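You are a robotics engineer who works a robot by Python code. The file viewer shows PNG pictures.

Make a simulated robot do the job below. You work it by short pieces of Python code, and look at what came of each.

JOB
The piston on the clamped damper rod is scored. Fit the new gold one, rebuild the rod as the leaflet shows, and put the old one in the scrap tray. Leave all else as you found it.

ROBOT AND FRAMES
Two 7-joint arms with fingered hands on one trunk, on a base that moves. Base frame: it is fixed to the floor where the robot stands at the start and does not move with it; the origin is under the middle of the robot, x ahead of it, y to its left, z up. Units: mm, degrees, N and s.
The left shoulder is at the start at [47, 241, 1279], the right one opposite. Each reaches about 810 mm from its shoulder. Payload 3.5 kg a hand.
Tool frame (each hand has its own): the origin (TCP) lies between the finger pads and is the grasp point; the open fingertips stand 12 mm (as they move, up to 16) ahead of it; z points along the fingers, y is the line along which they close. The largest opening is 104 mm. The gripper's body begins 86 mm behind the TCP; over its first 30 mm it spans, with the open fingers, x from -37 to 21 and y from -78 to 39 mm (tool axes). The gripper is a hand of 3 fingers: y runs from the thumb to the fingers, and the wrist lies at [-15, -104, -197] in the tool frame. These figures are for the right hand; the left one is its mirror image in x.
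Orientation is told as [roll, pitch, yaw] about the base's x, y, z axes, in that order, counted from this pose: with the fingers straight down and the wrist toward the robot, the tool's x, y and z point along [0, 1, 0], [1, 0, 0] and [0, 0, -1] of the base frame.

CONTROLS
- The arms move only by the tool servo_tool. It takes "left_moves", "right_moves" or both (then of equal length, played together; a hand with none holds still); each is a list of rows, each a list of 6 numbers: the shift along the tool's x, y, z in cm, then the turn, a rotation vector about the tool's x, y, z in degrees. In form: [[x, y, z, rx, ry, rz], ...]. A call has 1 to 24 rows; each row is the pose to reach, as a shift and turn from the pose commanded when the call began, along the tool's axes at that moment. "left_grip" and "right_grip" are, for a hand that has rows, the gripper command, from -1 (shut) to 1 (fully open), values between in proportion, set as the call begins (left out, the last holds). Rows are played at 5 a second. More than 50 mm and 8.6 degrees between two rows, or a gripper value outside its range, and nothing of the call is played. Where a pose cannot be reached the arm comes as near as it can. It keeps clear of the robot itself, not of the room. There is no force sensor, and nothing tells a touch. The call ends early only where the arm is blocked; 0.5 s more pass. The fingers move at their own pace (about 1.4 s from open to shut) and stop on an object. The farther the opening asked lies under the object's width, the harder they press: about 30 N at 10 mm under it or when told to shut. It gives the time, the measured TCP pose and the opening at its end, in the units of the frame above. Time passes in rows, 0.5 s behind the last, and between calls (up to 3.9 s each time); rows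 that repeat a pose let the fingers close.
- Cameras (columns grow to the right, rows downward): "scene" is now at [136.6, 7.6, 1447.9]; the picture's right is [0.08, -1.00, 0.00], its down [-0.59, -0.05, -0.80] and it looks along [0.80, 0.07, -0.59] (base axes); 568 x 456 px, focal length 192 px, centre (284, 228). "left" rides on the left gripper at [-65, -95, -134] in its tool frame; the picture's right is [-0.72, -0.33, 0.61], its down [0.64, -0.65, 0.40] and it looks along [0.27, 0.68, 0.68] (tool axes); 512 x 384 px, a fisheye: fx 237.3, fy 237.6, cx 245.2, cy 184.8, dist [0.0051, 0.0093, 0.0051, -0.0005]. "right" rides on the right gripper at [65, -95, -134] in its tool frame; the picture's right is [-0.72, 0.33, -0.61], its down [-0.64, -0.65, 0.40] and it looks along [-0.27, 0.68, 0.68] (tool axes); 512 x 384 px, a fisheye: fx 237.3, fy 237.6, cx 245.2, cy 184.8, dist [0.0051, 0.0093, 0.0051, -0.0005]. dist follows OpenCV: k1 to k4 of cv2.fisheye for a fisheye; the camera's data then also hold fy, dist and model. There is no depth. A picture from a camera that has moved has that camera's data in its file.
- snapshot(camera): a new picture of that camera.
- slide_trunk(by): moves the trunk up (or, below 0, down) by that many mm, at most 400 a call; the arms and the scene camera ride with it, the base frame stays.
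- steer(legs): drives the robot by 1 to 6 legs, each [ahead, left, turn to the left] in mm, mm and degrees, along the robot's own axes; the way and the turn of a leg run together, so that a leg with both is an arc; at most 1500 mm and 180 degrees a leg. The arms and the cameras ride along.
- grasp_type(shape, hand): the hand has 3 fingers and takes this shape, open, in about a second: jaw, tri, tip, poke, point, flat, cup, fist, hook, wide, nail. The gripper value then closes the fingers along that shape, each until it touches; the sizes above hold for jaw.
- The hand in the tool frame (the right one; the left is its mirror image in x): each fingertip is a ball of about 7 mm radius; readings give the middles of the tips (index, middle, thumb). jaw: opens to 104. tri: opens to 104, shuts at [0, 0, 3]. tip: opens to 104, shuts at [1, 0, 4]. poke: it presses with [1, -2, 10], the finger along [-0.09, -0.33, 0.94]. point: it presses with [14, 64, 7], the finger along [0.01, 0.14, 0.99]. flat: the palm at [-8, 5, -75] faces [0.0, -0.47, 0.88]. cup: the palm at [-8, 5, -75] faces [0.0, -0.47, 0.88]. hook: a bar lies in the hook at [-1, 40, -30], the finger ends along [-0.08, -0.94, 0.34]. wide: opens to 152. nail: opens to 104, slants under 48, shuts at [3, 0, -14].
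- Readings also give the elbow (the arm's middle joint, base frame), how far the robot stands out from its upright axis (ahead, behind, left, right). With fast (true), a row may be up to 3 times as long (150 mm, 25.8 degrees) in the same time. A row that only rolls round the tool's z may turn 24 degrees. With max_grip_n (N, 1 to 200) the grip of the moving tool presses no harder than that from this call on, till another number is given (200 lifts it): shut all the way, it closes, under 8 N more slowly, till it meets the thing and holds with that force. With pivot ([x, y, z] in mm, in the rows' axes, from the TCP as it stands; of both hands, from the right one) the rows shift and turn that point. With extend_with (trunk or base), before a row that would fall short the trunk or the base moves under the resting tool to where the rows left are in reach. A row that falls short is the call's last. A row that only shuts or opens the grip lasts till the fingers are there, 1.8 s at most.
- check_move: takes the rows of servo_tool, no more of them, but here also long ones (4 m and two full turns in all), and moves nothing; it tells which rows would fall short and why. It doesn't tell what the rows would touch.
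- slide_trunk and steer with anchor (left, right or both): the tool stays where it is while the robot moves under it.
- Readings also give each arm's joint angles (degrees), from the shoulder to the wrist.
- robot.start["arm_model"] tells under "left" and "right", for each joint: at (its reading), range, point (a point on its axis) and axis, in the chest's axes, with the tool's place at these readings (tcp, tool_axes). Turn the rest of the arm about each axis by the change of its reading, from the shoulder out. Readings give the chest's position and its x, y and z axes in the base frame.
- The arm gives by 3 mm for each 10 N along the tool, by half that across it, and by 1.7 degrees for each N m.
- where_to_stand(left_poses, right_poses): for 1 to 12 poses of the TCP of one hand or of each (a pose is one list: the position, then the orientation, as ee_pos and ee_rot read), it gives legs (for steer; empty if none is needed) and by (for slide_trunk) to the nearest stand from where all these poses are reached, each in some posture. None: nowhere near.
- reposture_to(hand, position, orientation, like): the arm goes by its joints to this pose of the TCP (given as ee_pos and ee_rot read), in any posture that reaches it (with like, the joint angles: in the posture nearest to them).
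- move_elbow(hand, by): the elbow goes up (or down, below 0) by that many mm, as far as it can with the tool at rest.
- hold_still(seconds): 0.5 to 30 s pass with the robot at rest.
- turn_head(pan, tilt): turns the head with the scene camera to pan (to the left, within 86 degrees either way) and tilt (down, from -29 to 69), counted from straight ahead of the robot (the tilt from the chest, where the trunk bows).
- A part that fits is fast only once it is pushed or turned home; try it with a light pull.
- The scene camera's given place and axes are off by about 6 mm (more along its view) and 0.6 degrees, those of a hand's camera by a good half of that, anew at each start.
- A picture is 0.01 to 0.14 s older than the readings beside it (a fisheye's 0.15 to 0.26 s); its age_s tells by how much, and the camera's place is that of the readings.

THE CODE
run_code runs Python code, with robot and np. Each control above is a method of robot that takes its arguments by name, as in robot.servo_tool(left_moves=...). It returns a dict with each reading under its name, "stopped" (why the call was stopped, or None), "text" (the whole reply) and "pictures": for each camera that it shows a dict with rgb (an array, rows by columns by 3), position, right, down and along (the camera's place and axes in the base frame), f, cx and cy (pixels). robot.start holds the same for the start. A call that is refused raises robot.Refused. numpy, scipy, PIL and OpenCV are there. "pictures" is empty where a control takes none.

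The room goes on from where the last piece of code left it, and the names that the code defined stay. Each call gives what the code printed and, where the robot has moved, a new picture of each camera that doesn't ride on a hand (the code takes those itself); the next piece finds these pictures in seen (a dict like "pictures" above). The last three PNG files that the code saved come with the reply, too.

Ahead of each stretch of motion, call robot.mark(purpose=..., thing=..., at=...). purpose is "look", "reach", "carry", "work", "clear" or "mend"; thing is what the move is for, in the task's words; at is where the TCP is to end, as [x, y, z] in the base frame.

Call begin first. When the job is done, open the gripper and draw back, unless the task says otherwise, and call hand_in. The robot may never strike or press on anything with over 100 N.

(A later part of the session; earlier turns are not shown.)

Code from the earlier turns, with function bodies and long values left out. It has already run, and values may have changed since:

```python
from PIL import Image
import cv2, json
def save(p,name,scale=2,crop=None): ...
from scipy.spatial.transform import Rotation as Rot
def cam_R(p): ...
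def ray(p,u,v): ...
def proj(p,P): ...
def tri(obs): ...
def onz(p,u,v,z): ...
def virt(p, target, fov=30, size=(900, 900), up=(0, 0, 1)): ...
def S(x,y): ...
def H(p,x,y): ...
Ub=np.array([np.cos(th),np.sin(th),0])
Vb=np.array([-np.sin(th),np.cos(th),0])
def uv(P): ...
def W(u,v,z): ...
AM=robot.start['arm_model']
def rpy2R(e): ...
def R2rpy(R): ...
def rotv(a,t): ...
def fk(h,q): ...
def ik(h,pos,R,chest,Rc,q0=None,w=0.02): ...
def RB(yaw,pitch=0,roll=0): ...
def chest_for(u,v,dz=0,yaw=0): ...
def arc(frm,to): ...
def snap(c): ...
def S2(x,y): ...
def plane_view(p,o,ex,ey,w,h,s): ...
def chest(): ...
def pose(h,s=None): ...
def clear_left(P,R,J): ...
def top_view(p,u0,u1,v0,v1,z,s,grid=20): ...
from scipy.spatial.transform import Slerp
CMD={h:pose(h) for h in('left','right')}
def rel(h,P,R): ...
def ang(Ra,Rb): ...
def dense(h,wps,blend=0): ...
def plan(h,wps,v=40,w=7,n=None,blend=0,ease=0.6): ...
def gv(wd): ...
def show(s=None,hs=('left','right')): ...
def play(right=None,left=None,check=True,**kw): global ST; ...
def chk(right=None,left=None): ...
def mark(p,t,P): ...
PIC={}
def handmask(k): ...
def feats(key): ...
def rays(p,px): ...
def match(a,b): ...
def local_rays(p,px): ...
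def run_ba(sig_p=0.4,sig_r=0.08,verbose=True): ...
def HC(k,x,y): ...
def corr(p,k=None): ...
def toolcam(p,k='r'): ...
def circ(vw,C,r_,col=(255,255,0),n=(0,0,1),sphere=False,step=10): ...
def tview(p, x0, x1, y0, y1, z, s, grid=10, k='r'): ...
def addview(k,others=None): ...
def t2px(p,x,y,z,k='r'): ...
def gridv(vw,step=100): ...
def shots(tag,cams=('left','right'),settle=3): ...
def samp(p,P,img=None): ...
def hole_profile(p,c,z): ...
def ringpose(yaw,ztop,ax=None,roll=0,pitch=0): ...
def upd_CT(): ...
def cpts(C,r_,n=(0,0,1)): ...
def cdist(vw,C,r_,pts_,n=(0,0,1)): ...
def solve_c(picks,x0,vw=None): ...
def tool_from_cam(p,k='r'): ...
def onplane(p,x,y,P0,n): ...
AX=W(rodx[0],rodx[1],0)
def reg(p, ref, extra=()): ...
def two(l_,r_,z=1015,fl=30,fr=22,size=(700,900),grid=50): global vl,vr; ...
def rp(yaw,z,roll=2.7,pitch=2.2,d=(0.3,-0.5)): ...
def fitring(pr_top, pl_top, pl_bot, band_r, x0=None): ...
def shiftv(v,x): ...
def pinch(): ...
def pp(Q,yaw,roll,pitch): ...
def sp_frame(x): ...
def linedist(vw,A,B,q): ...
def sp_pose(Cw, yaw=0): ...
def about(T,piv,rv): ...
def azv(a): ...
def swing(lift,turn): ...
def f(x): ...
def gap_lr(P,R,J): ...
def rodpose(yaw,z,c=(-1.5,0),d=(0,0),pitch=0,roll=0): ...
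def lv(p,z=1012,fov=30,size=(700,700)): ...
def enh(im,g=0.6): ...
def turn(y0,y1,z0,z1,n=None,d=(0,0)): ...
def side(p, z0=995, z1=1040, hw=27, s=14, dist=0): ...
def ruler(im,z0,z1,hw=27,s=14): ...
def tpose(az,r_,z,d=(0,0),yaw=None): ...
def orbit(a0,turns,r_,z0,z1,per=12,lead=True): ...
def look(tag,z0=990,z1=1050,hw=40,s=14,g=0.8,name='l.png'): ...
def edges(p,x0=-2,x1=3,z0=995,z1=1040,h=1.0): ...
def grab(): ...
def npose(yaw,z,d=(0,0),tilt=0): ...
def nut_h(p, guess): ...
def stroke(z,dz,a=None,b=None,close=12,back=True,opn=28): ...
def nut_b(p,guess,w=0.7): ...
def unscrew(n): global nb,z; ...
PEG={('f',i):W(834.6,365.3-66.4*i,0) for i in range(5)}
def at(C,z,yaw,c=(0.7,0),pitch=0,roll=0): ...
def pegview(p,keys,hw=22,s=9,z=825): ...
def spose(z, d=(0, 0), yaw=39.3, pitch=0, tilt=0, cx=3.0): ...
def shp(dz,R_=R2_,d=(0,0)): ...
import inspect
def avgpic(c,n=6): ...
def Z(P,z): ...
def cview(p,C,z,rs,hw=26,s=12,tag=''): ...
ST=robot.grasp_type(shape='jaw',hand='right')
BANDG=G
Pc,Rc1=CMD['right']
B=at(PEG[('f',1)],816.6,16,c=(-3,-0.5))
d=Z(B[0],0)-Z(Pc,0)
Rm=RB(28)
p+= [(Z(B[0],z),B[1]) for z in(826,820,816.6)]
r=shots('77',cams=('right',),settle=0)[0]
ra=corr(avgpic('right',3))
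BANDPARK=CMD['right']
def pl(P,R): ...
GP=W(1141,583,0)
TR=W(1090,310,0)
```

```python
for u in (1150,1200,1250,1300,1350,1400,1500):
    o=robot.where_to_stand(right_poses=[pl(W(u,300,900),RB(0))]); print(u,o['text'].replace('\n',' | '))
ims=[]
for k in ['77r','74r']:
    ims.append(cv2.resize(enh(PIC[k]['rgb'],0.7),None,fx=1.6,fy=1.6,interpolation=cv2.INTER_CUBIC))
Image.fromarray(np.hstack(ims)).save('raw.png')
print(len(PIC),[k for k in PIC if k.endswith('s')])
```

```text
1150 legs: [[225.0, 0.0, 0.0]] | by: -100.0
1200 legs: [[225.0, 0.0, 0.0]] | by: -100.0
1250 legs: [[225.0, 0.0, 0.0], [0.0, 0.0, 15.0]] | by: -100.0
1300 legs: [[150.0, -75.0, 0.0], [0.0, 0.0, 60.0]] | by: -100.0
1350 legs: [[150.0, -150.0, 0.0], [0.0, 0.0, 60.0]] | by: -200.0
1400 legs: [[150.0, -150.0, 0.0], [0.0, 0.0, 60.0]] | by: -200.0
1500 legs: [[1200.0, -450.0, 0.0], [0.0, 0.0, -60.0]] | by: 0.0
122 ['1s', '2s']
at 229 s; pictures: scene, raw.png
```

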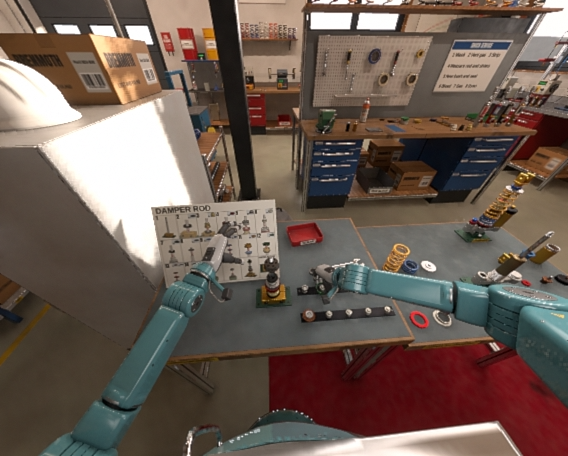

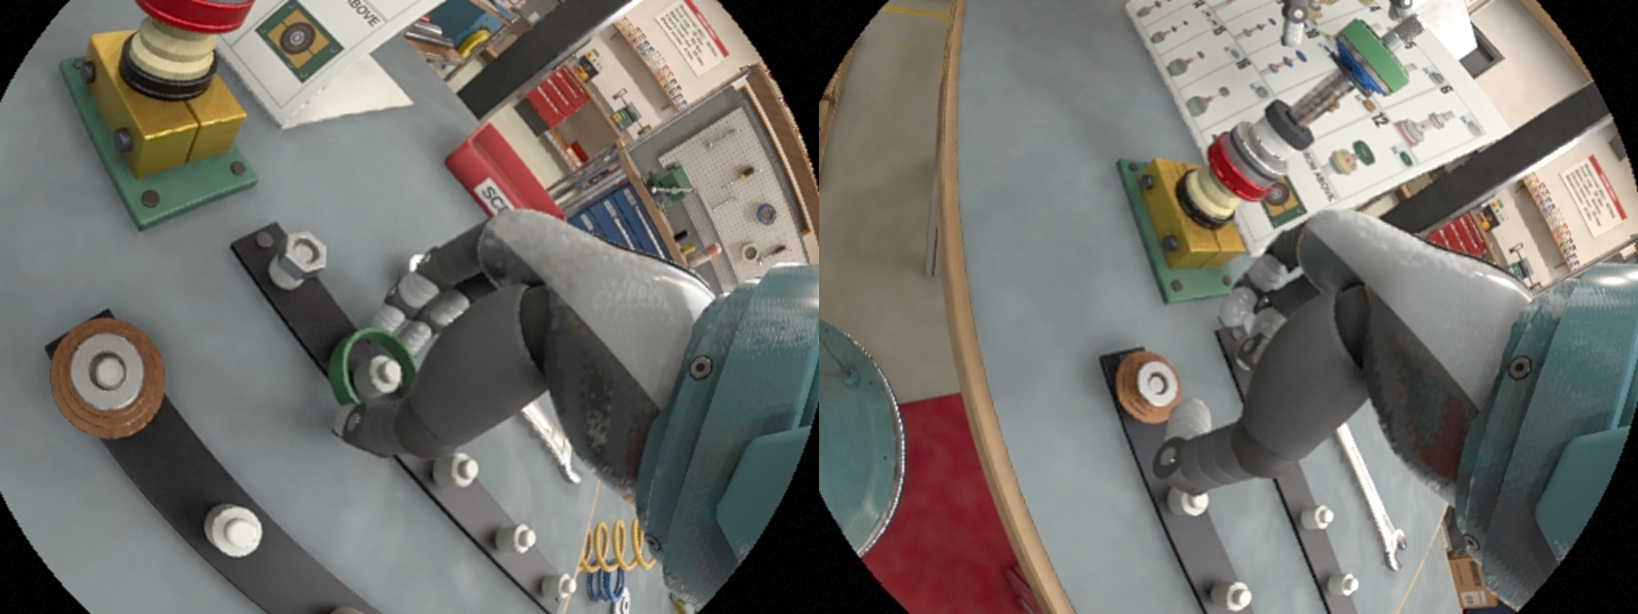

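```python
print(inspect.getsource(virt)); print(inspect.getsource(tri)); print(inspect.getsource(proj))
import itertools
# which stored pictures see the robot's knee region
K=W(470,473,600)
out=[]
for k,p in PIC.items():
    if 'st' not in p: continue
    try:
        px=np.ravel(proj(p,K))
    except Exception as e: continue
    if p['cam'] in 'lr' and 0<px[0]<512 and 0<px[1]<384 and np.hypot(px[0]-245,px[1]-185)<290: out.append((k,px.round(0).tolist(),uv(p['position']).round(0).tolist(),p['st'].get('robot x, y, heading')))
for o in out: print(o)
```

```text
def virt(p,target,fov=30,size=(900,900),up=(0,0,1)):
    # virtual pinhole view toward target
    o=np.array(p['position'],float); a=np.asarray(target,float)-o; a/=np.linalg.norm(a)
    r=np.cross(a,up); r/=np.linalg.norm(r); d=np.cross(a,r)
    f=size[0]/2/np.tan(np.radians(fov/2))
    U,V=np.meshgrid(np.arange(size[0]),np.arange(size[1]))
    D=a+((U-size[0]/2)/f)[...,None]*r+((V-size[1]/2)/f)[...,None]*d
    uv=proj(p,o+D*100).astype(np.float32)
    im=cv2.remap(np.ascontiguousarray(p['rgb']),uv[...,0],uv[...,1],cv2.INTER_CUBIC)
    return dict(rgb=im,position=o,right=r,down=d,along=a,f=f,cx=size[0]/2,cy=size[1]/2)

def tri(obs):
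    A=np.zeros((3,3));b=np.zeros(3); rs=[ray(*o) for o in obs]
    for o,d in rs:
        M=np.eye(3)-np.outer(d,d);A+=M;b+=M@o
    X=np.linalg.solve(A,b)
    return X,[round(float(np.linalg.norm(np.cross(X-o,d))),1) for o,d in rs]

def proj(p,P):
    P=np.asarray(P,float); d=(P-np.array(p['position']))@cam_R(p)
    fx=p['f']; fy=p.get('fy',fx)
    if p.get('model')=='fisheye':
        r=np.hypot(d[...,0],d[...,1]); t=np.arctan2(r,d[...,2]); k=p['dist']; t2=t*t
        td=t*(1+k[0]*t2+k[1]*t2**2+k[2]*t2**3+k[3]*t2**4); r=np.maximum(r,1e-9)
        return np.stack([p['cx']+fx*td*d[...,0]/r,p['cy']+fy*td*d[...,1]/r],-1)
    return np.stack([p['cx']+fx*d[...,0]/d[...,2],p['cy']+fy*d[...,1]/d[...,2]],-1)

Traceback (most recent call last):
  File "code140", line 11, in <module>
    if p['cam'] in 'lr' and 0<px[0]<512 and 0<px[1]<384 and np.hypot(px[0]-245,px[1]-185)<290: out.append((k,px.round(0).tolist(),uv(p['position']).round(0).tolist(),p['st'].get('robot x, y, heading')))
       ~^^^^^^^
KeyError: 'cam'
at 229 s; pictures: none, as the robot has not moved
```

```python
out=[]
for k,p in PIC.items():
    if 'st' not in p or 'cam' not in p: continue
    px=np.ravel(proj(p,K))
    if p['cam'] in 'lr' and 0<px[0]<512 and 0<px[1]<384 and np.hypot(px[0]-245,px[1]-185)<290: out.append((k,px.round(0).tolist(),uv(p['position']).round(0).tolist(),p['st'].get('robot x, y, heading')))
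for o in out: print(o)
s=snap('scene'); s['cam']='s'
v1=virt(corr(PIC['74r']),W(480,473,500),70,(600,600),up=Ub)
v2=virt(corr(s),W(520,473,500),60,(600,600),up=Ub)
Image.fromarray(np.hstack([enh(v1['rgb'],0.7),enh(v2['rgb'],0.7)])).save('raw.png'); print(uv(s['position']),uv(v1['position']))
```

```text
('46r', [110.0, 142.0], [841.0, 365.0, 1154.0], [535.4, 233.7, -30.2])
[ 476.4  464.6 1439. ] [625.2 351.  993.5]
at 229 s; pictures: raw.png
```

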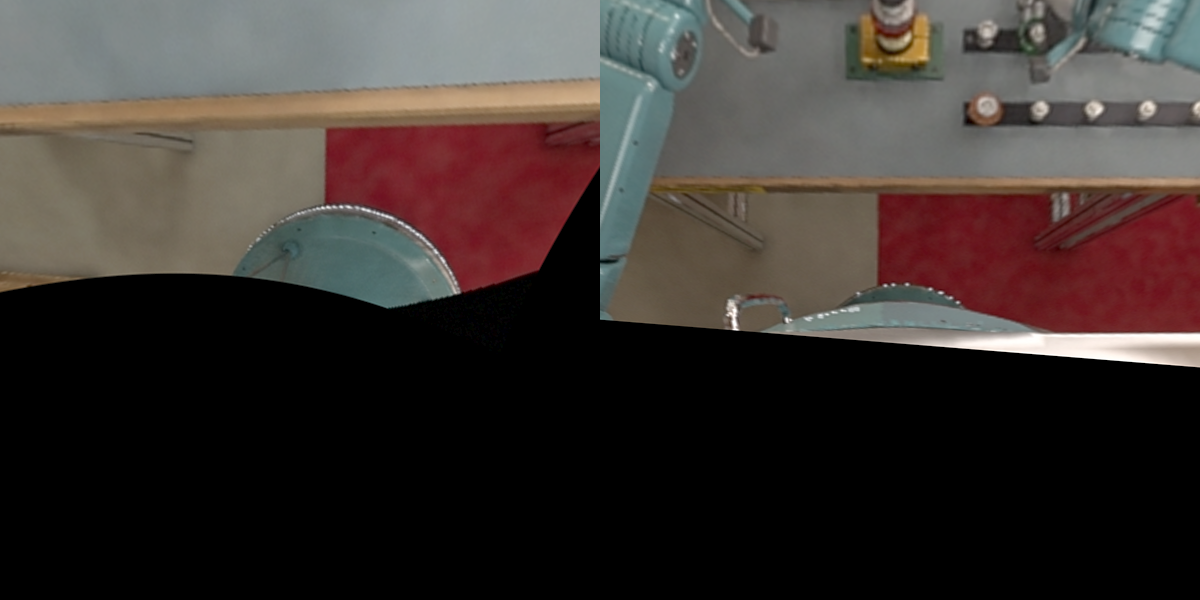

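```python
p=corr(PIC['46r'])
v1=virt(p,W(345,473,700),95,(900,900))
im=enh(v1['rgb'],0.7).copy()
for z in range(0,1400,100):
    for u,c in((345,(255,255,0)),(445,(0,255,0)),(545,(0,255,255)),(245,(255,0,255))):
        x,y=np.ravel(proj(v1,W(u,473,z))); cv2.circle(im,(int(x),int(y)),2,c,-1)
        if u==345: cv2.putText(im,str(z),(int(x)+4,int(y)),0,0.4,c,1)
Image.fromarray(im).save('raw.png')
```

```text
at 229 s; pictures: raw.png
```

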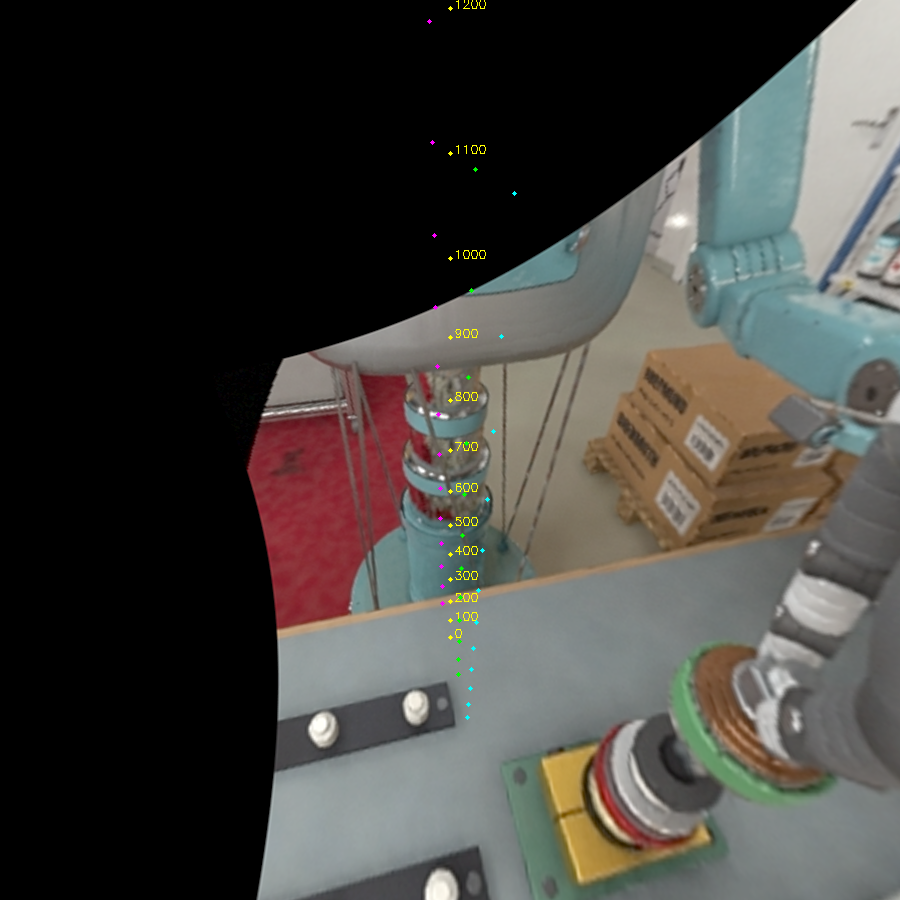

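```python
ch0,Rc0=chest(); rb=ST['robot x, y, heading']; B0=np.array([rb[0],rb[1],0]); H0=rb[2]
def Rz(a): return Rot.from_euler('z',a,degrees=True).as_matrix()
def stand(u,v,h,dz=0):
    Rr=Rz(h-30.2-H0); return W(u,v,0)+Rr@(ch0-B0)+[0,0,dz],Rr@Rc0
L0=W(890,452,800); La=Vb*405; Lb=W(1042,452,1068)-L0
def dleaf(X):
    d=X-L0; a=np.clip(d@La/(La@La),0,1); b=np.clip(d@Lb/(Lb@Lb),0,1); return np.linalg.norm(d-a[:,None]*La-b[:,None]*Lb,axis=1)
def drod(X):
    d=X-AX; return np.hypot(np.hypot(d[:,0],d[:,1]),np.maximum(X[:,2]-1026,0))-25
def body(J,P,R):
    t=np.linspace(0,1,12)[:,None]
    segs=[(J[1],J[3],58),(J[3],J[5],48),(J[5],J[6],52),(J[6],P+R@np.array([-8,-30,-100.]),42),(P+R@np.array([0,40,-90.]),P+R@np.array([0,50,0.]),25),(P+R@np.array([0,-55,-90.]),P+R@np.array([0,-45,0.]),20),(P+R@np.array([65,-95,-134.]),P+R@np.array([70,-105,-150.]),30)]
    return [(a+t*(b-a),r_) for a,b,r_ in segs]
def clear(J,P,R):
    b=body(J,P,R); return np.array([min(dleaf(X).min(),drod(X).min())-r_ for X,r_ in b])
rg=np.array(AM['right']['range']); print(rg.tolist())
qn=np.array(ST['right_joint angles'])
res=[]
for u in (480,520):
  for v in (280,340,400,460):
    for h in (15,30,45,60):
      for dz in (0,-50):
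        c,Rc=stand(u,v,h,dz)
        q1,e1,J1=ik('right',Z(TR,830),RB(h+15),c,Rc,qn)
        for yaw in (75,90,105):
            q2,e2,J2=ik('right',Z(GP,817),RB(yaw),c,Rc,q1)
            if e2>1 or e1>1: continue
            q3,e3,J3=ik('right',Z(GP,860),RB(yaw),c,Rc,q2)
            cl=np.minimum(clear(J2,Z(GP,817),RB(yaw)),clear(J3,Z(GP,860),RB(yaw)))
            res.append((cl.min(),u,v,h,dz,yaw,q2.round(0).tolist(),cl.round(0).tolist()))
res.sort(key=lambda x:-x[0])
for x in res[:30]: print(np.round(x[0]),x[1:])
print(len(res))
```

```text
[[-66.0, 170.0], [-23.0, 147.0], [-147.0, 147.0], [2.0, 144.0], [-164.0, 164.0], [-115.0, 115.0], [-172.0, 172.0]]
47.0 (520, 400, 60, -50, 105, [95.0, 61.0, -141.0, 69.0, -6.0, 31.0, 83.0], [126.0, 47.0, 88.0, 101.0, 110.0, 137.0, 50.0])
46.0 (520, 460, 60, 0, 105, [87.0, 62.0, -146.0, 66.0, 14.0, 33.0, 61.0], [125.0, 46.0, 88.0, 101.0, 110.0, 137.0, 50.0])
45.0 (520, 460, 60, -50, 105, [97.0, 71.0, -142.0, 75.0, -11.0, 32.0, 80.0], [125.0, 45.0, 88.0, 101.0, 110.0, 137.0, 50.0])
44.0 (520, 340, 60, -50, 105, [89.0, 52.0, -134.0, 59.0, -9.0, 33.0, 90.0], [123.0, 44.0, 88.0, 101.0, 110.0, 137.0, 50.0])
43.0 (520, 400, 60, 0, 105, [86.0, 53.0, -146.0, 59.0, 17.0, 34.0, 66.0], [122.0, 43.0, 88.0, 101.0, 110.0, 137.0, 50.0])
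37.0 (520, 280, 60, -50, 105, [53.0, 40.0, -44.0, 42.0, 91.0, -58.0, -64.0], [116.0, 37.0, 88.0, 101.0, 110.0, 137.0, 50.0])
34.0 (520, 340, 60, 0, 105, [83.0, 43.0, -146.0, 47.0, 19.0, 37.0, 72.0], [112.0, 34.0, 88.0, 101.0, 110.0, 137.0, 50.0])
31.0 (520, 460, 45, -50, 105, [81.0, 50.0, -114.0, 58.0, -32.0, 41.0, 95.0], [109.0, 31.0, 88.0, 101.0, 110.0, 137.0, 50.0])
28.0 (520, 400, 45, -50, 105, [59.0, 38.0, -61.0, 47.0, 102.0, -58.0, -70.0], [105.0, 28.0, 88.0, 101.0, 110.0, 137.0, 50.0])
24.0 (520, 460, 45, 0, 105, [81.0, 39.0, -137.0, 46.0, 3.0, 41.0, 74.0], [102.0, 24.0, 88.0, 101.0, 110.0, 137.0, 50.0])
24.0 (520, 280, 60, 0, 90, [79.0, 39.0, -132.0, 44.0, -1.0, 24.0, 99.0], [129.0, 24.0, 63.0, 85.0, 119.0, 124.0, 24.0])
24.0 (520, 280, 60, -50, 90, [51.0, 47.0, -53.0, 57.0, 87.0, -45.0, -38.0], [147.0, 39.0, 63.0, 85.0, 119.0, 124.0, 24.0])
24.0 (520, 340, 45, -50, 90, [62.0, 32.0, -65.0, 45.0, 93.0, -47.0, -48.0], [132.0, 26.0, 63.0, 85.0, 119.0, 124.0, 24.0])
24.0 (520, 340, 60, 0, 90, [53.0, 55.0, -77.0, 60.0, 112.0, -30.0, -49.0], [140.0, 34.0, 63.0, 85.0, 119.0, 124.0, 24.0])
24.0 (520, 340, 60, -50, 90, [52.0, 61.0, -67.0, 70.0, 99.0, -36.0, -37.0], [150.0, 42.0, 63.0, 85.0, 119.0, 124.0, 24.0])
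24.0 (520, 400, 45, -50, 90, [58.0, 44.0, -67.0, 60.0, 96.0, -45.0, -45.0], [136.0, 30.0, 63.0, 85.0, 119.0, 124.0, 24.0])
24.0 (520, 400, 60, 0, 90, [89.0, 57.0, -146.0, 69.0, 25.0, 18.0, 67.0], [140.0, 34.0, 63.0, 85.0, 119.0, 124.0, 24.0])
24.0 (520, 400, 60, -50, 90, [100.0, 64.0, -146.0, 78.0, -6.0, 16.0, 94.0], [144.0, 37.0, 63.0, 85.0, 119.0, 124.0, 24.0])
24.0 (520, 460, 45, -50, 90, [91.0, 50.0, -133.0, 70.0, -20.0, 23.0, 103.0], [132.0, 26.0, 63.0, 85.0, 119.0, 124.0, 24.0])
24.0 (520, 460, 60, 0, 90, [90.0, 67.0, -146.0, 75.0, 22.0, 19.0, 62.0], [141.0, 35.0, 63.0, 85.0, 119.0, 124.0, 24.0])
24.0 (520, 460, 60, -50, 90, [102.0, 75.0, -146.0, 84.0, -17.0, 17.0, 96.0], [139.0, 35.0, 63.0, 85.0, 119.0, 124.0, 24.0])
24.0 (480, 460, 60, -50, 105, [85.0, 68.0, -129.0, 60.0, -13.0, 42.0, 80.0], [101.0, 24.0, 88.0, 101.0, 110.0, 137.0, 50.0])
24.0 (480, 400, 60, -50, 105, [82.0, 59.0, -124.0, 53.0, -14.0, 42.0, 86.0], [101.0, 24.0, 88.0, 101.0, 110.0, 137.0, 50.0])
22.0 (520, 460, 45, 0, 90, [86.0, 42.0, -144.0, 59.0, 15.0, 25.0, 76.0], [127.0, 22.0, 63.0, 85.0, 119.0, 124.0, 24.0])
21.0 (480, 460, 60, 0, 105, [78.0, 59.0, -138.0, 49.0, 11.0, 44.0, 65.0], [99.0, 21.0, 88.0, 101.0, 110.0, 137.0, 50.0])
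21.0 (480, 400, 60, -50, 90, [92.0, 62.0, -138.0, 65.0, -7.0, 25.0, 94.0], [126.0, 21.0, 63.0, 85.0, 119.0, 124.0, 24.0])
20.0 (480, 340, 60, -50, 90, [84.0, 54.0, -126.0, 55.0, -19.0, 28.0, 106.0], [125.0, 20.0, 63.0, 85.0, 119.0, 124.0, 24.0])
19.0 (480, 460, 60, -50, 90, [96.0, 71.0, -142.0, 71.0, -7.0, 26.0, 88.0], [124.0, 19.0, 63.0, 85.0, 119.0, 124.0, 24.0])
18.0 (520, 400, 45, 0, 90, [52.0, 37.0, -59.0, 48.0, 95.0, -45.0, -56.0], [123.0, 18.0, 63.0, 85.0, 119.0, 124.0, 24.0])
18.0 (480, 340, 60, -50, 105, [76.0, 49.0, -114.0, 39.0, -22.0, 47.0, 92.0], [96.0, 18.0, 88.0, 101.0, 110.0, 137.0, 50.0])
78
at 229 s; pictures: none, as the robot has not moved
```

```python
ql=np.array(ST['left_joint angles']); Pl,Rl=CMD['left']
def ikpath(h,path,c,Rc,q):
    out=[]
    for P,R in path:
        q,e,J=ik(h,P,R,c,Rc,q); out.append((q,e,J))
    return out
def interp(a,b,n):
    S=Slerp([0,1],Rot.from_matrix([a[1],b[1]])); return [(a[0]+t*(b[0]-a[0]),S(t).as_matrix()) for t in np.arange(1,n+1)/n]
res=[]
for u in (500,525):
  for v in (300,360,420):
    for h in (55,65,75,85):
      for dz in (0,-50):
        c,Rc=stand(u,v,h,dz)
        qs=ql
        for t in (0.33,0.66,1): qs,el,_=ik('left',Pl,Rl,*stand(345+(u-345)*t,473+(v-473)*t,h*t,dz*t),qs)
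        q1,e1,J1=ik('right',Z(TR,900),RB(h+15),c,Rc,qn)
        for yaw in (100,112):
            A=(Z(TR,900),RB(h+15)); Bp=(W(1160,440,855),RB(yaw)); Cp=(Z(GP,850),RB(yaw)); Dp=(Z(GP,817),RB(yaw))
            path=interp(A,Bp,2)+interp(Bp,Cp,2)+[Dp]
            o=ikpath('right',path,c,Rc,q1)
            if max(x[1] for x in o)>1 or e1>1: continue
            cl=np.min([clear(x[2],*p_) for x,p_ in zip(o,path)],0)
            res.append((cl.min(),u,v,h,dz,yaw,o[-1][0].round(0).tolist(),cl.round(0).tolist(),uv(o[-1][2][3]).round(0).tolist(),round(el,1),qs.round(0).tolist()))
res.sort(key=lambda x:-x[0])
for x in res[:40]: print(np.round(x[0]),*x[1:])
print(len(res))
```

```text
58.0 525 300 85 -50 112 [42.0, 88.0, -84.0, 71.0, -17.0, 35.0, 85.0] [127.0, 58.0, 100.0, 112.0, 94.0, 147.0, 67.0] [1068.0, 325.0, 1200.0] 9.4 [64.0, -22.0, -90.0, 46.0, -13.0, 36.0, 91.0]
58.0 525 360 85 -50 112 [43.0, 95.0, -94.0, 77.0, -1.0, 34.0, 69.0] [124.0, 58.0, 100.0, 112.0, 94.0, 147.0, 67.0] [1068.0, 358.0, 1225.0] 0.1 [68.0, -22.0, -102.0, 57.0, 12.0, 27.0, 76.0]
58.0 525 420 85 -50 112 [50.0, 100.0, -108.0, 80.0, 9.0, 36.0, 56.0] [123.0, 58.0, 100.0, 112.0, 94.0, 147.0, 67.0] [1065.0, 393.0, 1242.0] 0.0 [67.0, -22.0, -106.0, 69.0, 32.0, 18.0, 56.0]
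58.0 525 300 75 -50 112 [48.0, 74.0, -73.0, 64.0, -46.0, 42.0, 103.0] [127.0, 58.0, 100.0, 112.0, 96.0, 147.0, 67.0] [1061.0, 289.0, 1154.0] 0.0 [74.0, -11.0, -104.0, 58.0, 24.0, 30.0, 70.0]
57.0 525 360 75 -50 112 [43.0, 83.0, -77.0, 73.0, -34.0, 37.0, 93.0] [125.0, 57.0, 100.0, 112.0, 96.0, 147.0, 67.0] [1065.0, 310.0, 1183.0] 0.0 [70.0, -9.0, -102.0, 70.0, 31.0, 19.0, 58.0]
57.0 525 420 75 0 112 [57.0, 82.0, -109.0, 69.0, -3.0, 35.0, 65.0] [125.0, 57.0, 100.0, 112.0, 96.0, 147.0, 67.0] [1065.0, 371.0, 1231.0] 0.0 [58.0, -12.0, -101.0, 70.0, 26.0, 16.0, 50.0]
55.0 525 420 75 -50 112 [42.0, 91.0, -85.0, 78.0, -19.0, 35.0, 78.0] [120.0, 55.0, 100.0, 112.0, 96.0, 147.0, 67.0] [1063.0, 341.0, 1210.0] 0.0 [63.0, -10.0, -98.0, 79.0, 35.0, 9.0, 45.0]
55.0 525 360 75 0 112 [57.0, 76.0, -103.0, 63.0, -14.0, 35.0, 77.0] [123.0, 55.0, 100.0, 112.0, 96.0, 147.0, 67.0] [1063.0, 344.0, 1212.0] 0.0 [63.0, -12.0, -102.0, 61.0, 22.0, 25.0, 60.0]
55.0 525 300 85 0 112 [57.0, 79.0, -110.0, 61.0, 3.0, 35.0, 69.0] [123.0, 55.0, 100.0, 112.0, 94.0, 147.0, 67.0] [1062.0, 358.0, 1222.0] 19.9 [58.0, -22.0, -90.0, 43.0, -14.0, 37.0, 85.0]
53.0 525 360 65 -50 112 [50.0, 67.0, -69.0, 65.0, -57.0, 47.0, 106.0] [121.0, 53.0, 100.0, 112.0, 99.0, 147.0, 67.0] [1048.0, 286.0, 1136.0] 0.0 [65.0, 4.0, -94.0, 82.0, 34.0, 11.0, 47.0]
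51.0 525 420 65 -50 112 [47.0, 77.0, -74.0, 73.0, -46.0, 42.0, 98.0] [118.0, 51.0, 100.0, 112.0, 99.0, 147.0, 67.0] [1051.0, 303.0, 1163.0] 0.0 [55.0, 1.0, -88.0, 89.0, 37.0, 0.0, 34.0]
51.0 525 300 75 0 112 [58.0, 67.0, -97.0, 53.0, -23.0, 38.0, 86.0] [118.0, 51.0, 100.0, 112.0, 96.0, 147.0, 67.0] [1054.0, 325.0, 1190.0] 0.0 [66.0, -14.0, -103.0, 46.0, 16.0, 37.0, 71.0]
50.0 525 300 65 -50 112 [51.0, 55.0, -58.0, 53.0, -69.0, 54.0, 110.0] [117.0, 50.0, 100.0, 112.0, 99.0, 147.0, 67.0] [1035.0, 281.0, 1107.0] 0.0 [71.0, 4.0, -98.0, 73.0, 29.0, 21.0, 60.0]
49.0 525 420 65 0 112 [58.0, 70.0, -98.0, 63.0, -26.0, 38.0, 82.0] [116.0, 49.0, 100.0, 112.0, 99.0, 147.0, 67.0] [1052.0, 338.0, 1199.0] 0.0 [52.0, -1.0, -91.0, 81.0, 28.0, 8.0, 40.0]
47.0 525 360 65 0 112 [58.0, 61.0, -91.0, 54.0, -36.0, 42.0, 90.0] [113.0, 47.0, 100.0, 112.0, 99.0, 147.0, 67.0] [1045.0, 320.0, 1178.0] 0.0 [60.0, 1.0, -95.0, 74.0, 26.0, 17.0, 51.0]
47.0 525 420 55 -50 112 [84.0, 58.0, -121.0, 63.0, 155.0, -41.0, -92.0] [113.0, 47.0, 100.0, 112.0, 102.0, 147.0, 67.0] [1046.0, 323.0, 1180.0] 0.0 [44.0, 9.0, -75.0, 98.0, 35.0, -8.0, 26.0]
46.0 500 420 85 -50 112 [53.0, 98.0, -111.0, 72.0, 8.0, 42.0, 57.0] [112.0, 46.0, 100.0, 112.0, 94.0, 147.0, 67.0] [1041.0, 401.0, 1230.0] 13.9 [52.0, -22.0, -90.0, 66.0, -35.0, 16.0, 104.0]
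46.0 525 300 65 -50 100 [47.0, 59.0, -57.0, 63.0, -77.0, 44.0, 128.0] [141.0, 51.0, 82.0, 100.0, 102.0, 138.0, 46.0] [1038.0, 257.0, 1109.0] 0.0 [71.0, 4.0, -98.0, 73.0, 29.0, 21.0, 60.0]
46.0 525 300 75 0 100 [58.0, 71.0, -98.0, 63.0, -26.0, 26.0, 99.0] [138.0, 49.0, 82.0, 100.0, 99.0, 138.0, 46.0] [1059.0, 308.0, 1200.0] 0.0 [66.0, -14.0, -103.0, 46.0, 16.0, 37.0, 71.0]
46.0 525 300 75 -50 100 [41.0, 77.0, -68.0, 73.0, -55.0, 31.0, 122.0] [145.0, 54.0, 82.0, 100.0, 99.0, 138.0, 46.0] [1062.0, 272.0, 1160.0] 0.0 [74.0, -11.0, -104.0, 58.0, 24.0, 30.0, 70.0]
46.0 525 300 85 0 100 [54.0, 83.0, -106.0, 69.0, 7.0, 23.0, 73.0] [139.0, 50.0, 82.0, 100.0, 97.0, 138.0, 46.0] [1065.0, 343.0, 1231.0] 19.9 [58.0, -22.0, -90.0, 43.0, -14.0, 37.0, 85.0]
46.0 525 300 85 -50 100 [32.0, 91.0, -76.0, 78.0, -14.0, 23.0, 92.0] [141.0, 52.0, 82.0, 100.0, 97.0, 138.0, 46.0] [1069.0, 315.0, 1212.0] 9.4 [64.0, -22.0, -90.0, 46.0, -13.0, 36.0, 91.0]
46.0 525 360 65 0 100 [58.0, 65.0, -92.0, 63.0, -40.0, 29.0, 105.0] [134.0, 46.0, 82.0, 100.0, 102.0, 138.0, 46.0] [1049.0, 301.0, 1187.0] 0.0 [60.0, 1.0, -95.0, 74.0, 26.0, 17.0, 51.0]
46.0 525 360 65 -50 100 [45.0, 70.0, -65.0, 73.0, -65.0, 37.0, 124.0] [141.0, 51.0, 82.0, 100.0, 102.0, 138.0, 46.0] [1048.0, 267.0, 1140.0] 0.0 [65.0, 4.0, -94.0, 82.0, 34.0, 11.0, 47.0]
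46.0 525 360 75 0 100 [55.0, 79.0, -100.0, 71.0, -13.0, 23.0, 85.0] [139.0, 50.0, 82.0, 100.0, 99.0, 138.0, 46.0] [1064.0, 328.0, 1220.0] 0.0 [63.0, -12.0, -102.0, 61.0, 22.0, 25.0, 60.0]
46.0 525 360 75 -50 100 [35.0, 86.0, -71.0, 80.0, -37.0, 26.0, 107.0] [140.0, 52.0, 82.0, 100.0, 99.0, 138.0, 46.0] [1064.0, 297.0, 1192.0] 0.0 [70.0, -9.0, -102.0, 70.0, 31.0, 19.0, 58.0]
46.0 525 360 85 -50 100 [39.0, 97.0, -93.0, 84.0, 9.0, 23.0, 69.0] [137.0, 51.0, 82.0, 100.0, 97.0, 138.0, 46.0] [1068.0, 351.0, 1237.0] 0.1 [68.0, -22.0, -102.0, 57.0, 12.0, 27.0, 76.0]
46.0 525 420 65 -50 100 [41.0, 80.0, -70.0, 80.0, -51.0, 32.0, 113.0] [134.0, 47.0, 82.0, 100.0, 102.0, 138.0, 46.0] [1049.0, 288.0, 1171.0] 0.0 [55.0, 1.0, -88.0, 89.0, 37.0, 0.0, 34.0]
46.0 525 420 75 0 100 [53.0, 85.0, -106.0, 76.0, 3.0, 24.0, 67.0] [139.0, 49.0, 82.0, 100.0, 99.0, 138.0, 46.0] [1064.0, 358.0, 1239.0] 0.0 [58.0, -12.0, -101.0, 70.0, 26.0, 16.0, 50.0]
46.0 525 420 75 -50 100 [34.0, 93.0, -80.0, 85.0, -12.0, 24.0, 83.0] [133.0, 49.0, 82.0, 100.0, 99.0, 138.0, 46.0] [1062.0, 333.0, 1222.0] 0.0 [63.0, -10.0, -98.0, 79.0, 35.0, 9.0, 45.0]
46.0 525 420 85 -50 100 [51.0, 103.0, -110.0, 86.0, 19.0, 27.0, 55.0] [127.0, 49.0, 82.0, 100.0, 97.0, 138.0, 46.0] [1062.0, 382.0, 1250.0] 0.0 [67.0, -22.0, -106.0, 69.0, 32.0, 18.0, 56.0]
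46.0 525 420 65 0 100 [57.0, 74.0, -97.0, 71.0, -28.0, 27.0, 93.0] [133.0, 46.0, 82.0, 100.0, 102.0, 138.0, 46.0] [1052.0, 321.0, 1207.0] 0.0 [52.0, -1.0, -91.0, 81.0, 28.0, 8.0, 40.0]
45.0 500 360 85 0 112 [61.0, 82.0, -124.0, 58.0, 18.0, 42.0, 55.0] [111.0, 45.0, 100.0, 112.0, 94.0, 147.0, 67.0] [1040.0, 403.0, 1230.0] 26.0 [52.0, -22.0, -90.0, 53.0, -21.0, 26.0, 87.0]
45.0 500 360 85 -50 112 [47.0, 92.0, -98.0, 68.0, -1.0, 40.0, 69.0] [111.0, 45.0, 100.0, 112.0, 94.0, 147.0, 67.0] [1044.0, 367.0, 1214.0] 17.7 [59.0, -22.0, -90.0, 58.0, -20.0, 23.0, 94.0]
45.0 525 420 55 -50 100 [85.0, 62.0, -123.0, 71.0, 151.0, -29.0, -78.0] [132.0, 45.0, 82.0, 100.0, 105.0, 138.0, 46.0] [1046.0, 305.0, 1188.0] 0.0 [44.0, 9.0, -75.0, 98.0, 35.0, -8.0, 26.0]
44.0 500 300 85 -50 112 [47.0, 85.0, -88.0, 61.0, -15.0, 41.0, 82.0] [110.0, 44.0, 100.0, 112.0, 94.0, 147.0, 67.0] [1042.0, 336.0, 1189.0] 27.8 [63.0, -22.0, -90.0, 50.0, -13.0, 30.0, 91.0]
44.0 500 360 75 -50 112 [48.0, 80.0, -81.0, 64.0, -31.0, 43.0, 89.0] [110.0, 44.0, 100.0, 112.0, 96.0, 147.0, 67.0] [1040.0, 322.0, 1175.0] 0.0 [71.0, -15.0, -103.0, 62.0, 29.0, 22.0, 62.0]
44.0 500 300 75 -50 100 [47.0, 75.0, -72.0, 64.0, -48.0, 35.0, 114.0] [131.0, 44.0, 82.0, 100.0, 99.0, 138.0, 46.0] [1036.0, 285.0, 1156.0] 0.0 [73.0, -17.0, -104.0, 47.0, 22.0, 34.0, 73.0]
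44.0 500 420 75 0 112 [59.0, 79.0, -113.0, 60.0, 1.0, 41.0, 63.0] [109.0, 44.0, 100.0, 112.0, 96.0, 147.0, 67.0] [1039.0, 386.0, 1222.0] 0.0 [58.0, -18.0, -102.0, 61.0, 25.0, 19.0, 54.0]
43.0 500 300 75 -50 112 [52.0, 71.0, -76.0, 54.0, -42.0, 47.0, 97.0] [109.0, 43.0, 100.0, 112.0, 96.0, 147.0, 67.0] [1033.0, 306.0, 1148.0] 0.0 [73.0, -17.0, -104.0, 47.0, 22.0, 34.0, 73.0]
81
at 229 s; pictures: none, as the robot has not moved
```

```python
for px in [(1040,247),(765,243)]:
    o,d=ray(v2,px[0]-600,px[1]); print('leg foot',uv(o+d*(-o[2]/d[2])))
res=[]
for u in (480,):
  for v in (380,420,460):
    for h in (60,70,78):
      for dz in (0,-40):
        c,Rc=stand(u,v,h,dz)
        qs=ql
        for t in (0.33,0.66,1): qs,el,_=ik('left',Pl,Rl,*stand(345+(u-345)*t,473+(v-473)*t,h*t,dz*t),qs)
        q1,e1,J1=ik('right',Z(TR,900),RB(h+15),c,Rc,qn)
        for yaw in (95,103,110):
            A=(Z(TR,900),RB(h+15)); Bp=(W(1150,440,845),RB(yaw)); Cp=(Z(GP,845),RB(yaw)); Dp=(Z(GP,817),RB(yaw))
            path=interp(A,Bp,2)+interp(Bp,Cp,2)+[Dp]
            o=ikpath('right',path,c,Rc,q1)
            if max(x[1] for x in o)>1 or e1>1: continue
            cl=np.min([clear(x[2],*p_) for x,p_ in zip(o,path)],0)
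            res.append((cl.min(),u,v,h,dz,yaw,o[-1][0].round(0).tolist(),cl.round(0).tolist(),uv(o[-1][2][3]).round(0).tolist(),round(el,1),qs.round(0).tolist()))
res.sort(key=lambda x:-x[0])
for x in res[:30]: print(np.round(x[0]),*x[1:])
print(len(res))
print([ (k,uv(np.array(p['position'])).round(0).tolist()) for k,p in list(PIC.items())[:14]])
```

```text
leg foot [694.7  84.7   0. ]
leg foot [706.7 854.8   0. ]
36.0 480 460 78 0 110 [54.0, 83.0, -118.0, 56.0, 16.0, 47.0, 52.0] [105.0, 36.0, 99.0, 112.0, 94.0, 148.0, 66.0] [1020.0, 431.0, 1228.0] 11.9 [45.0, -22.0, -90.0, 61.0, -26.0, 14.0, 86.0]
34.0 480 420 78 0 110 [64.0, 79.0, -127.0, 54.0, 15.0, 46.0, 56.0] [103.0, 34.0, 99.0, 112.0, 94.0, 148.0, 66.0] [1021.0, 415.0, 1223.0] 11.0 [49.0, -22.0, -90.0, 56.0, -17.0, 19.0, 82.0]
33.0 480 460 78 -40 110 [58.0, 91.0, -112.0, 65.0, 2.0, 45.0, 61.0] [101.0, 33.0, 99.0, 112.0, 94.0, 148.0, 66.0] [1020.0, 402.0, 1218.0] 7.2 [50.0, -22.0, -91.0, 66.0, -32.0, 10.0, 98.0]
32.0 480 460 78 0 103 [51.0, 85.0, -115.0, 61.0, 19.0, 41.0, 54.0] [114.0, 32.0, 88.0, 105.0, 96.0, 142.0, 53.0] [1021.0, 421.0, 1236.0] 11.9 [45.0, -22.0, -90.0, 61.0, -26.0, 14.0, 86.0]
32.0 480 420 78 -40 110 [54.0, 88.0, -104.0, 63.0, -5.0, 43.0, 69.0] [101.0, 32.0, 99.0, 112.0, 94.0, 148.0, 66.0] [1022.0, 379.0, 1207.0] 4.5 [55.0, -22.0, -91.0, 60.0, -18.0, 16.0, 89.0]
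32.0 480 380 78 -40 110 [53.0, 83.0, -97.0, 60.0, -12.0, 43.0, 76.0] [100.0, 32.0, 99.0, 112.0, 94.0, 148.0, 66.0] [1022.0, 358.0, 1194.0] 5.3 [59.0, -22.0, -90.0, 54.0, -12.0, 22.0, 86.0]
31.0 480 420 78 0 103 [64.0, 82.0, -125.0, 59.0, 17.0, 39.0, 59.0] [113.0, 31.0, 88.0, 105.0, 96.0, 142.0, 53.0] [1022.0, 402.0, 1230.0] 11.0 [49.0, -22.0, -90.0, 56.0, -17.0, 19.0, 82.0]
31.0 480 380 78 -40 103 [51.0, 86.0, -95.0, 65.0, -12.0, 36.0, 81.0] [112.0, 31.0, 88.0, 105.0, 96.0, 142.0, 53.0] [1022.0, 348.0, 1201.0] 5.3 [59.0, -22.0, -90.0, 54.0, -12.0, 22.0, 86.0]
30.0 480 420 78 -40 103 [52.0, 90.0, -101.0, 68.0, -2.0, 37.0, 72.0] [111.0, 30.0, 88.0, 105.0, 96.0, 142.0, 53.0] [1021.0, 370.0, 1215.0] 4.5 [55.0, -22.0, -91.0, 60.0, -18.0, 16.0, 89.0]
30.0 480 380 78 0 110 [61.0, 75.0, -119.0, 50.0, 8.0, 45.0, 64.0] [99.0, 30.0, 99.0, 112.0, 94.0, 148.0, 66.0] [1018.0, 393.0, 1211.0] 13.1 [53.0, -22.0, -90.0, 50.0, -13.0, 25.0, 81.0]
29.0 480 460 78 -40 103 [55.0, 93.0, -110.0, 69.0, 5.0, 39.0, 64.0] [111.0, 29.0, 88.0, 105.0, 96.0, 142.0, 53.0] [1019.0, 394.0, 1225.0] 7.2 [50.0, -22.0, -91.0, 66.0, -32.0, 10.0, 98.0]
29.0 480 380 78 0 103 [61.0, 78.0, -117.0, 56.0, 9.0, 38.0, 67.0] [111.0, 29.0, 88.0, 105.0, 96.0, 142.0, 53.0] [1020.0, 381.0, 1219.0] 13.1 [53.0, -22.0, -90.0, 50.0, -13.0, 25.0, 81.0]
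29.0 480 380 70 -40 103 [53.0, 75.0, -85.0, 60.0, -33.0, 40.0, 95.0] [110.0, 29.0, 88.0, 105.0, 98.0, 142.0, 53.0] [1014.0, 322.0, 1171.0] 0.0 [67.0, -13.0, -99.0, 63.0, 29.0, 18.0, 56.0]
29.0 480 380 78 -40 95 [47.0, 88.0, -91.0, 70.0, -11.0, 28.0, 87.0] [124.0, 29.0, 74.0, 97.0, 98.0, 136.0, 39.0] [1022.0, 339.0, 1208.0] 5.3 [59.0, -22.0, -90.0, 54.0, -12.0, 22.0, 86.0]
28.0 480 460 78 0 95 [48.0, 88.0, -111.0, 67.0, 24.0, 34.0, 54.0] [123.0, 28.0, 74.0, 97.0, 98.0, 136.0, 39.0] [1021.0, 412.0, 1244.0] 11.9 [45.0, -22.0, -90.0, 61.0, -26.0, 14.0, 86.0]
28.0 480 460 70 0 110 [62.0, 75.0, -117.0, 53.0, 1.0, 46.0, 63.0] [98.0, 28.0, 99.0, 112.0, 96.0, 148.0, 66.0] [1015.0, 401.0, 1212.0] 0.0 [53.0, -17.0, -96.0, 64.0, 26.0, 12.0, 45.0]
28.0 480 380 70 -40 95 [51.0, 77.0, -83.0, 66.0, -37.0, 32.0, 106.0] [123.0, 28.0, 74.0, 97.0, 100.0, 136.0, 39.0] [1014.0, 309.0, 1176.0] 0.0 [67.0, -13.0, -99.0, 63.0, 29.0, 18.0, 56.0]
28.0 480 420 78 0 95 [62.0, 84.0, -122.0, 65.0, 19.0, 31.0, 61.0] [123.0, 28.0, 74.0, 97.0, 98.0, 136.0, 39.0] [1022.0, 390.0, 1237.0] 11.0 [49.0, -22.0, -90.0, 56.0, -17.0, 19.0, 82.0]
27.0 480 380 70 -40 110 [55.0, 72.0, -86.0, 54.0, -32.0, 47.0, 88.0] [97.0, 27.0, 99.0, 112.0, 96.0, 148.0, 66.0] [1013.0, 335.0, 1165.0] 0.0 [67.0, -13.0, -99.0, 63.0, 29.0, 18.0, 56.0]
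27.0 480 420 70 -40 103 [52.0, 80.0, -89.0, 64.0, -25.0, 39.0, 88.0] [109.0, 27.0, 88.0, 105.0, 98.0, 142.0, 53.0] [1015.0, 337.0, 1186.0] 0.0 [62.0, -14.0, -97.0, 68.0, 32.0, 11.0, 48.0]
27.0 480 420 70 -40 110 [54.0, 78.0, -91.0, 59.0, -25.0, 46.0, 82.0] [96.0, 27.0, 99.0, 112.0, 96.0, 148.0, 66.0] [1015.0, 349.0, 1180.0] 0.0 [62.0, -14.0, -97.0, 68.0, 32.0, 11.0, 48.0]
27.0 480 380 78 0 95 [60.0, 81.0, -115.0, 62.0, 10.0, 29.0, 70.0] [122.0, 27.0, 74.0, 97.0, 98.0, 136.0, 39.0] [1021.0, 369.0, 1226.0] 13.1 [53.0, -22.0, -90.0, 50.0, -13.0, 25.0, 81.0]
27.0 480 420 78 -40 95 [48.0, 92.0, -99.0, 73.0, 1.0, 29.0, 75.0] [122.0, 27.0, 74.0, 97.0, 98.0, 136.0, 39.0] [1021.0, 362.0, 1222.0] 4.5 [55.0, -22.0, -91.0, 60.0, -18.0, 16.0, 89.0]
27.0 480 460 70 0 103 [62.0, 77.0, -115.0, 59.0, 2.0, 39.0, 66.0] [108.0, 27.0, 88.0, 105.0, 98.0, 142.0, 53.0] [1015.0, 389.0, 1219.0] 0.0 [53.0, -17.0, -96.0, 64.0, 26.0, 12.0, 45.0]
26.0 480 460 70 -40 110 [54.0, 83.0, -96.0, 62.0, -18.0, 45.0, 75.0] [96.0, 26.0, 99.0, 112.0, 96.0, 148.0, 66.0] [1014.0, 367.0, 1193.0] 0.0 [56.0, -16.0, -94.0, 72.0, 33.0, 5.0, 40.0]
26.0 480 420 70 -40 95 [49.0, 83.0, -86.0, 70.0, -27.0, 31.0, 96.0] [121.0, 26.0, 74.0, 97.0, 100.0, 136.0, 39.0] [1014.0, 326.0, 1192.0] 0.0 [62.0, -14.0, -97.0, 68.0, 32.0, 11.0, 48.0]
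26.0 480 420 70 0 103 [60.0, 73.0, -109.0, 55.0, -6.0, 38.0, 74.0] [107.0, 26.0, 88.0, 105.0, 98.0, 142.0, 53.0] [1014.0, 369.0, 1208.0] 0.0 [58.0, -16.0, -98.0, 60.0, 25.0, 17.0, 52.0]
26.0 480 460 78 -40 95 [53.0, 95.0, -108.0, 74.0, 10.0, 31.0, 65.0] [121.0, 26.0, 74.0, 97.0, 98.0, 136.0, 39.0] [1018.0, 386.0, 1232.0] 7.2 [50.0, -22.0, -91.0, 66.0, -32.0, 10.0, 98.0]
25.0 480 460 70 -40 103 [52.0, 85.0, -94.0, 67.0, -17.0, 39.0, 80.0] [107.0, 25.0, 88.0, 105.0, 98.0, 142.0, 53.0] [1013.0, 357.0, 1200.0] 0.0 [56.0, -16.0, -94.0, 72.0, 33.0, 5.0, 40.0]
25.0 480 420 70 0 110 [61.0, 70.0, -110.0, 49.0, -6.0, 46.0, 70.0] [95.0, 25.0, 99.0, 112.0, 96.0, 148.0, 66.0] [1012.0, 382.0, 1200.0] 0.0 [58.0, -16.0, -98.0, 60.0, 25.0, 17.0, 52.0]
54
[('3l', [733.0, 581.0, 1023.0]), ('3r', [829.0, 246.0, 1026.0]), ('1r', [452.0, 68.0, 1289.0]), ('1l', [257.0, 375.0, 1278.0]), ('2r', [769.0, 303.0, 1289.0]), ('2l', [754.0, 668.0, 1280.0]), ('1s', [114.0, 75.0, 1448.0]), ('2s', [476.0, 465.0, 1439.0]), ('4r', [828.0, 240.0, 944.0]), ('6r', [834.0, 242.0, 946.0]), ('7r', [842.0, 245.0, 953.0]), ('8r', [841.0, 244.0, 991.0]), ('14l', [733.0, 580.0, 1024.0]), ('14r', [725.0, 425.0, 1168.0])]
at 229 s; pictures: none, as the robot has not moved
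```

```python
Pc,Rb=BANDPARK
G=(Z(BANDG[0],997.5),BANDG[1]); d=Z(G[0],0)-Z(Pc,0)
mark('clear','green band',Z(Pc,850))
play(right=[BANDPARK]*2+[(Z(Pc,820),Rb),(Z(Pc,830),Rb)],right_grip=gv(57))
mark('reach','old piston',G[0])
p=plan('right',[(Z(Pc,900),Rb),(Z(Pc+0.5*d,1048),RB(32)),(Z(G[0],1048),G[1]),G],v=40,blend=20,ease=0.75)
print(np.array([uv(x[0]) for x in p]))
play(right=p)
show(hs=['right']); print(ST['right_fingertips'])
```

```text
[[ 834.6  302.9  842. ]
 [ 834.6  302.9  862. ]
 [ 834.5  303.5  888.9]
 [ 833.5  314.5  919.3]
 [ 831.8  332.9  950.2]
 [ 830.   352.4  982.8]
 [ 828.2  372.4 1016.3]
 [ 826.   396.6 1045. ]
 [ 822.7  431.9 1048. ]
 [ 819.8  464.1 1047.7]
 [ 818.3  479.9 1029. ]
 [ 818.3  479.9 1009. ]
 [ 818.3  479.9  997.5]]
right uvz [819.  481.2 998.5] rpy [-0.1  0.2 39.4] err [0.7 1.3 1. ] 0.2deg w 55.8 q [74, 24, -82, 104, 48, -66, 43]
t 234.1 stopped None chest [ 370.2  472.4 1282. ]
[[5.7, 34.7, 4.2], [-10.7, 35.3, 4.5], [-0.5, -36.8, 3.4]]
at 234 s; pictures: scene
```

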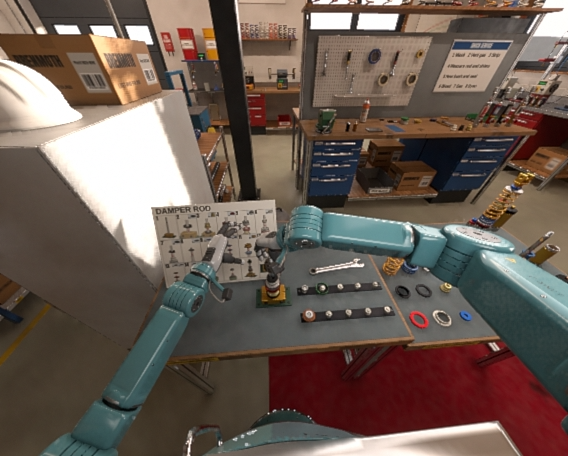

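```python
l,r=look('78',970,1030,48,14,0.7)
Image.fromarray(enh(tview(r,-40,40,-45,45,-2,10,5),0.8)).save('r.png')
```

```text
at 234 s; pictures: l.png, r.png
```

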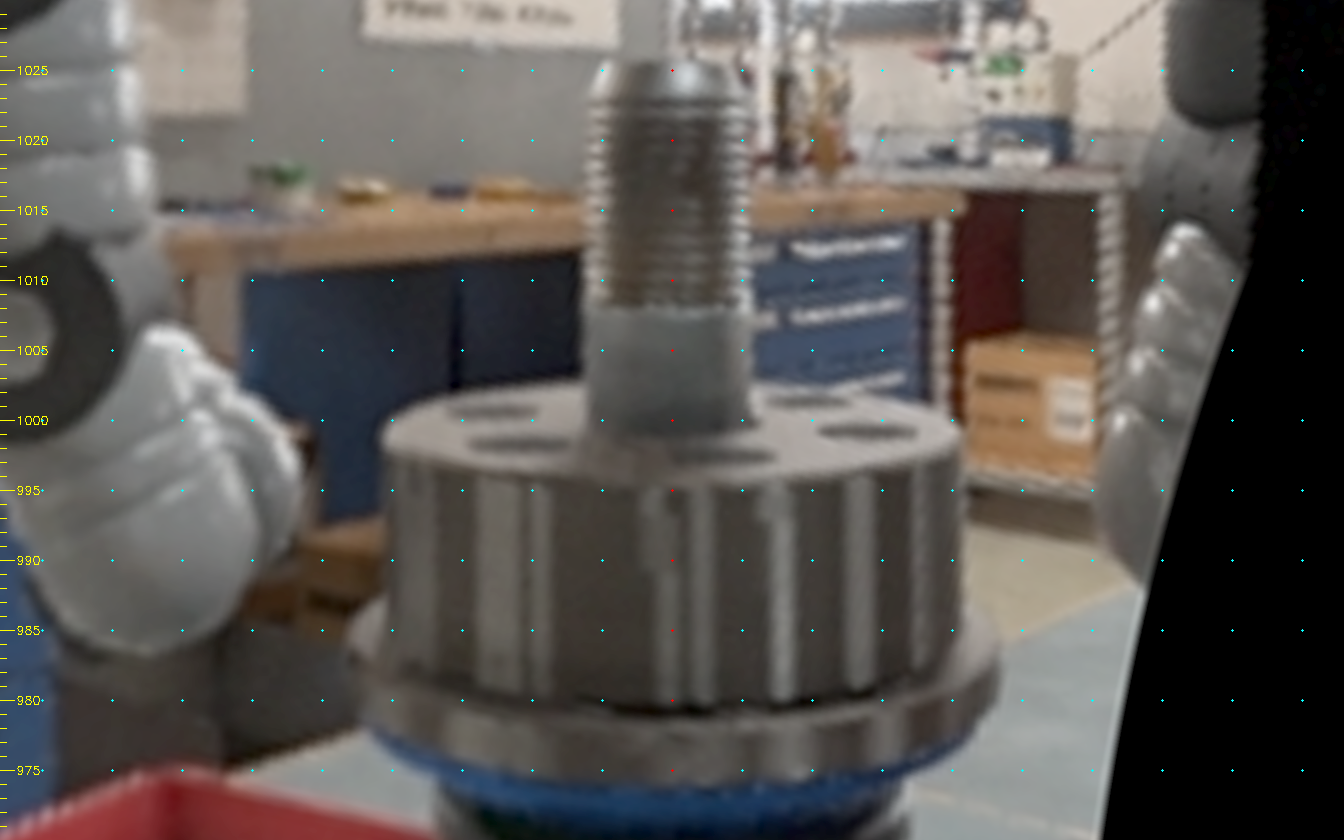

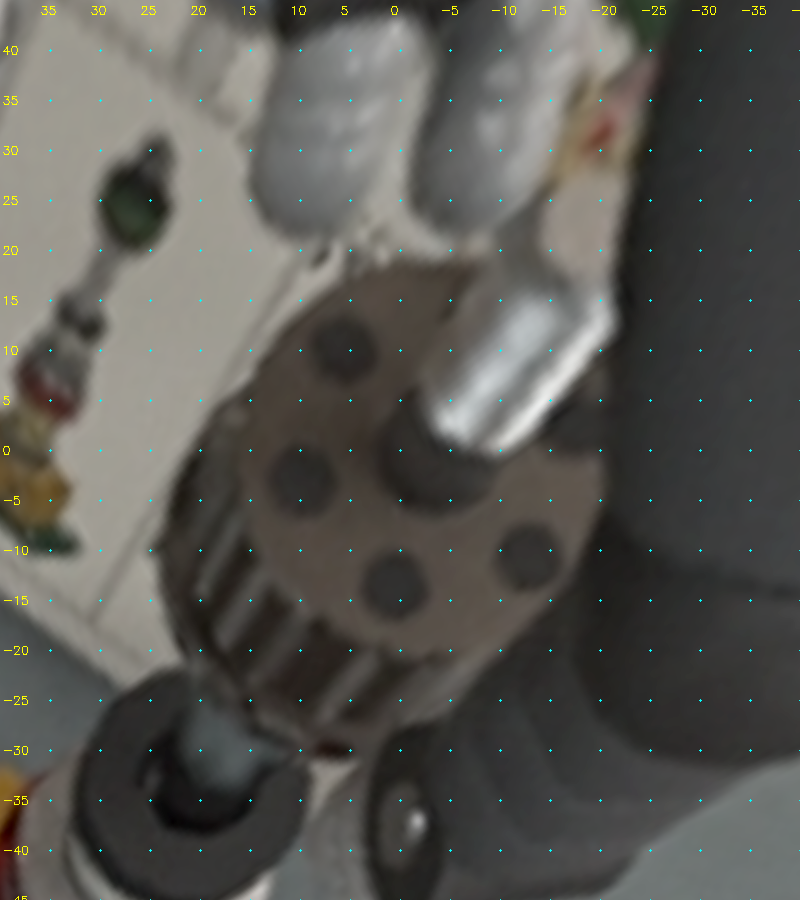

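```python
G=CMD['right']; PISG=G
play(right=[G]*3,right_grip=gv(33),max_grip_n=12)
print(ST['right_gripper_width'],ST['right_fingertips'])
mark('carry','old piston',Z(G[0],1025))
play(right=plan('right',[(Z(G[0],1025),G[1])],n=5))
show(hs=['right']); print(ST['right_fingertips'])
```

```text
33.9 [[5.5, 23.3, 4.0], [-11.5, 23.9, 3.4], [0.0, -26.6, 2.7]]
right uvz [ 817.8  481.2 1024.3] rpy [-0.1  0.2 39.4] err [-0.5  1.3 -0.7] 0.2deg w 34.6 q [77, 24, -80, 105, 51, -68, 43]
t 237.7 stopped None chest [ 370.4  472.8 1282. ]
[[6.4, 24.2, 3.9], [-11.1, 24.7, 3.7], [0.3, -26.9, 3.1]]
at 238 s; pictures: scene
```

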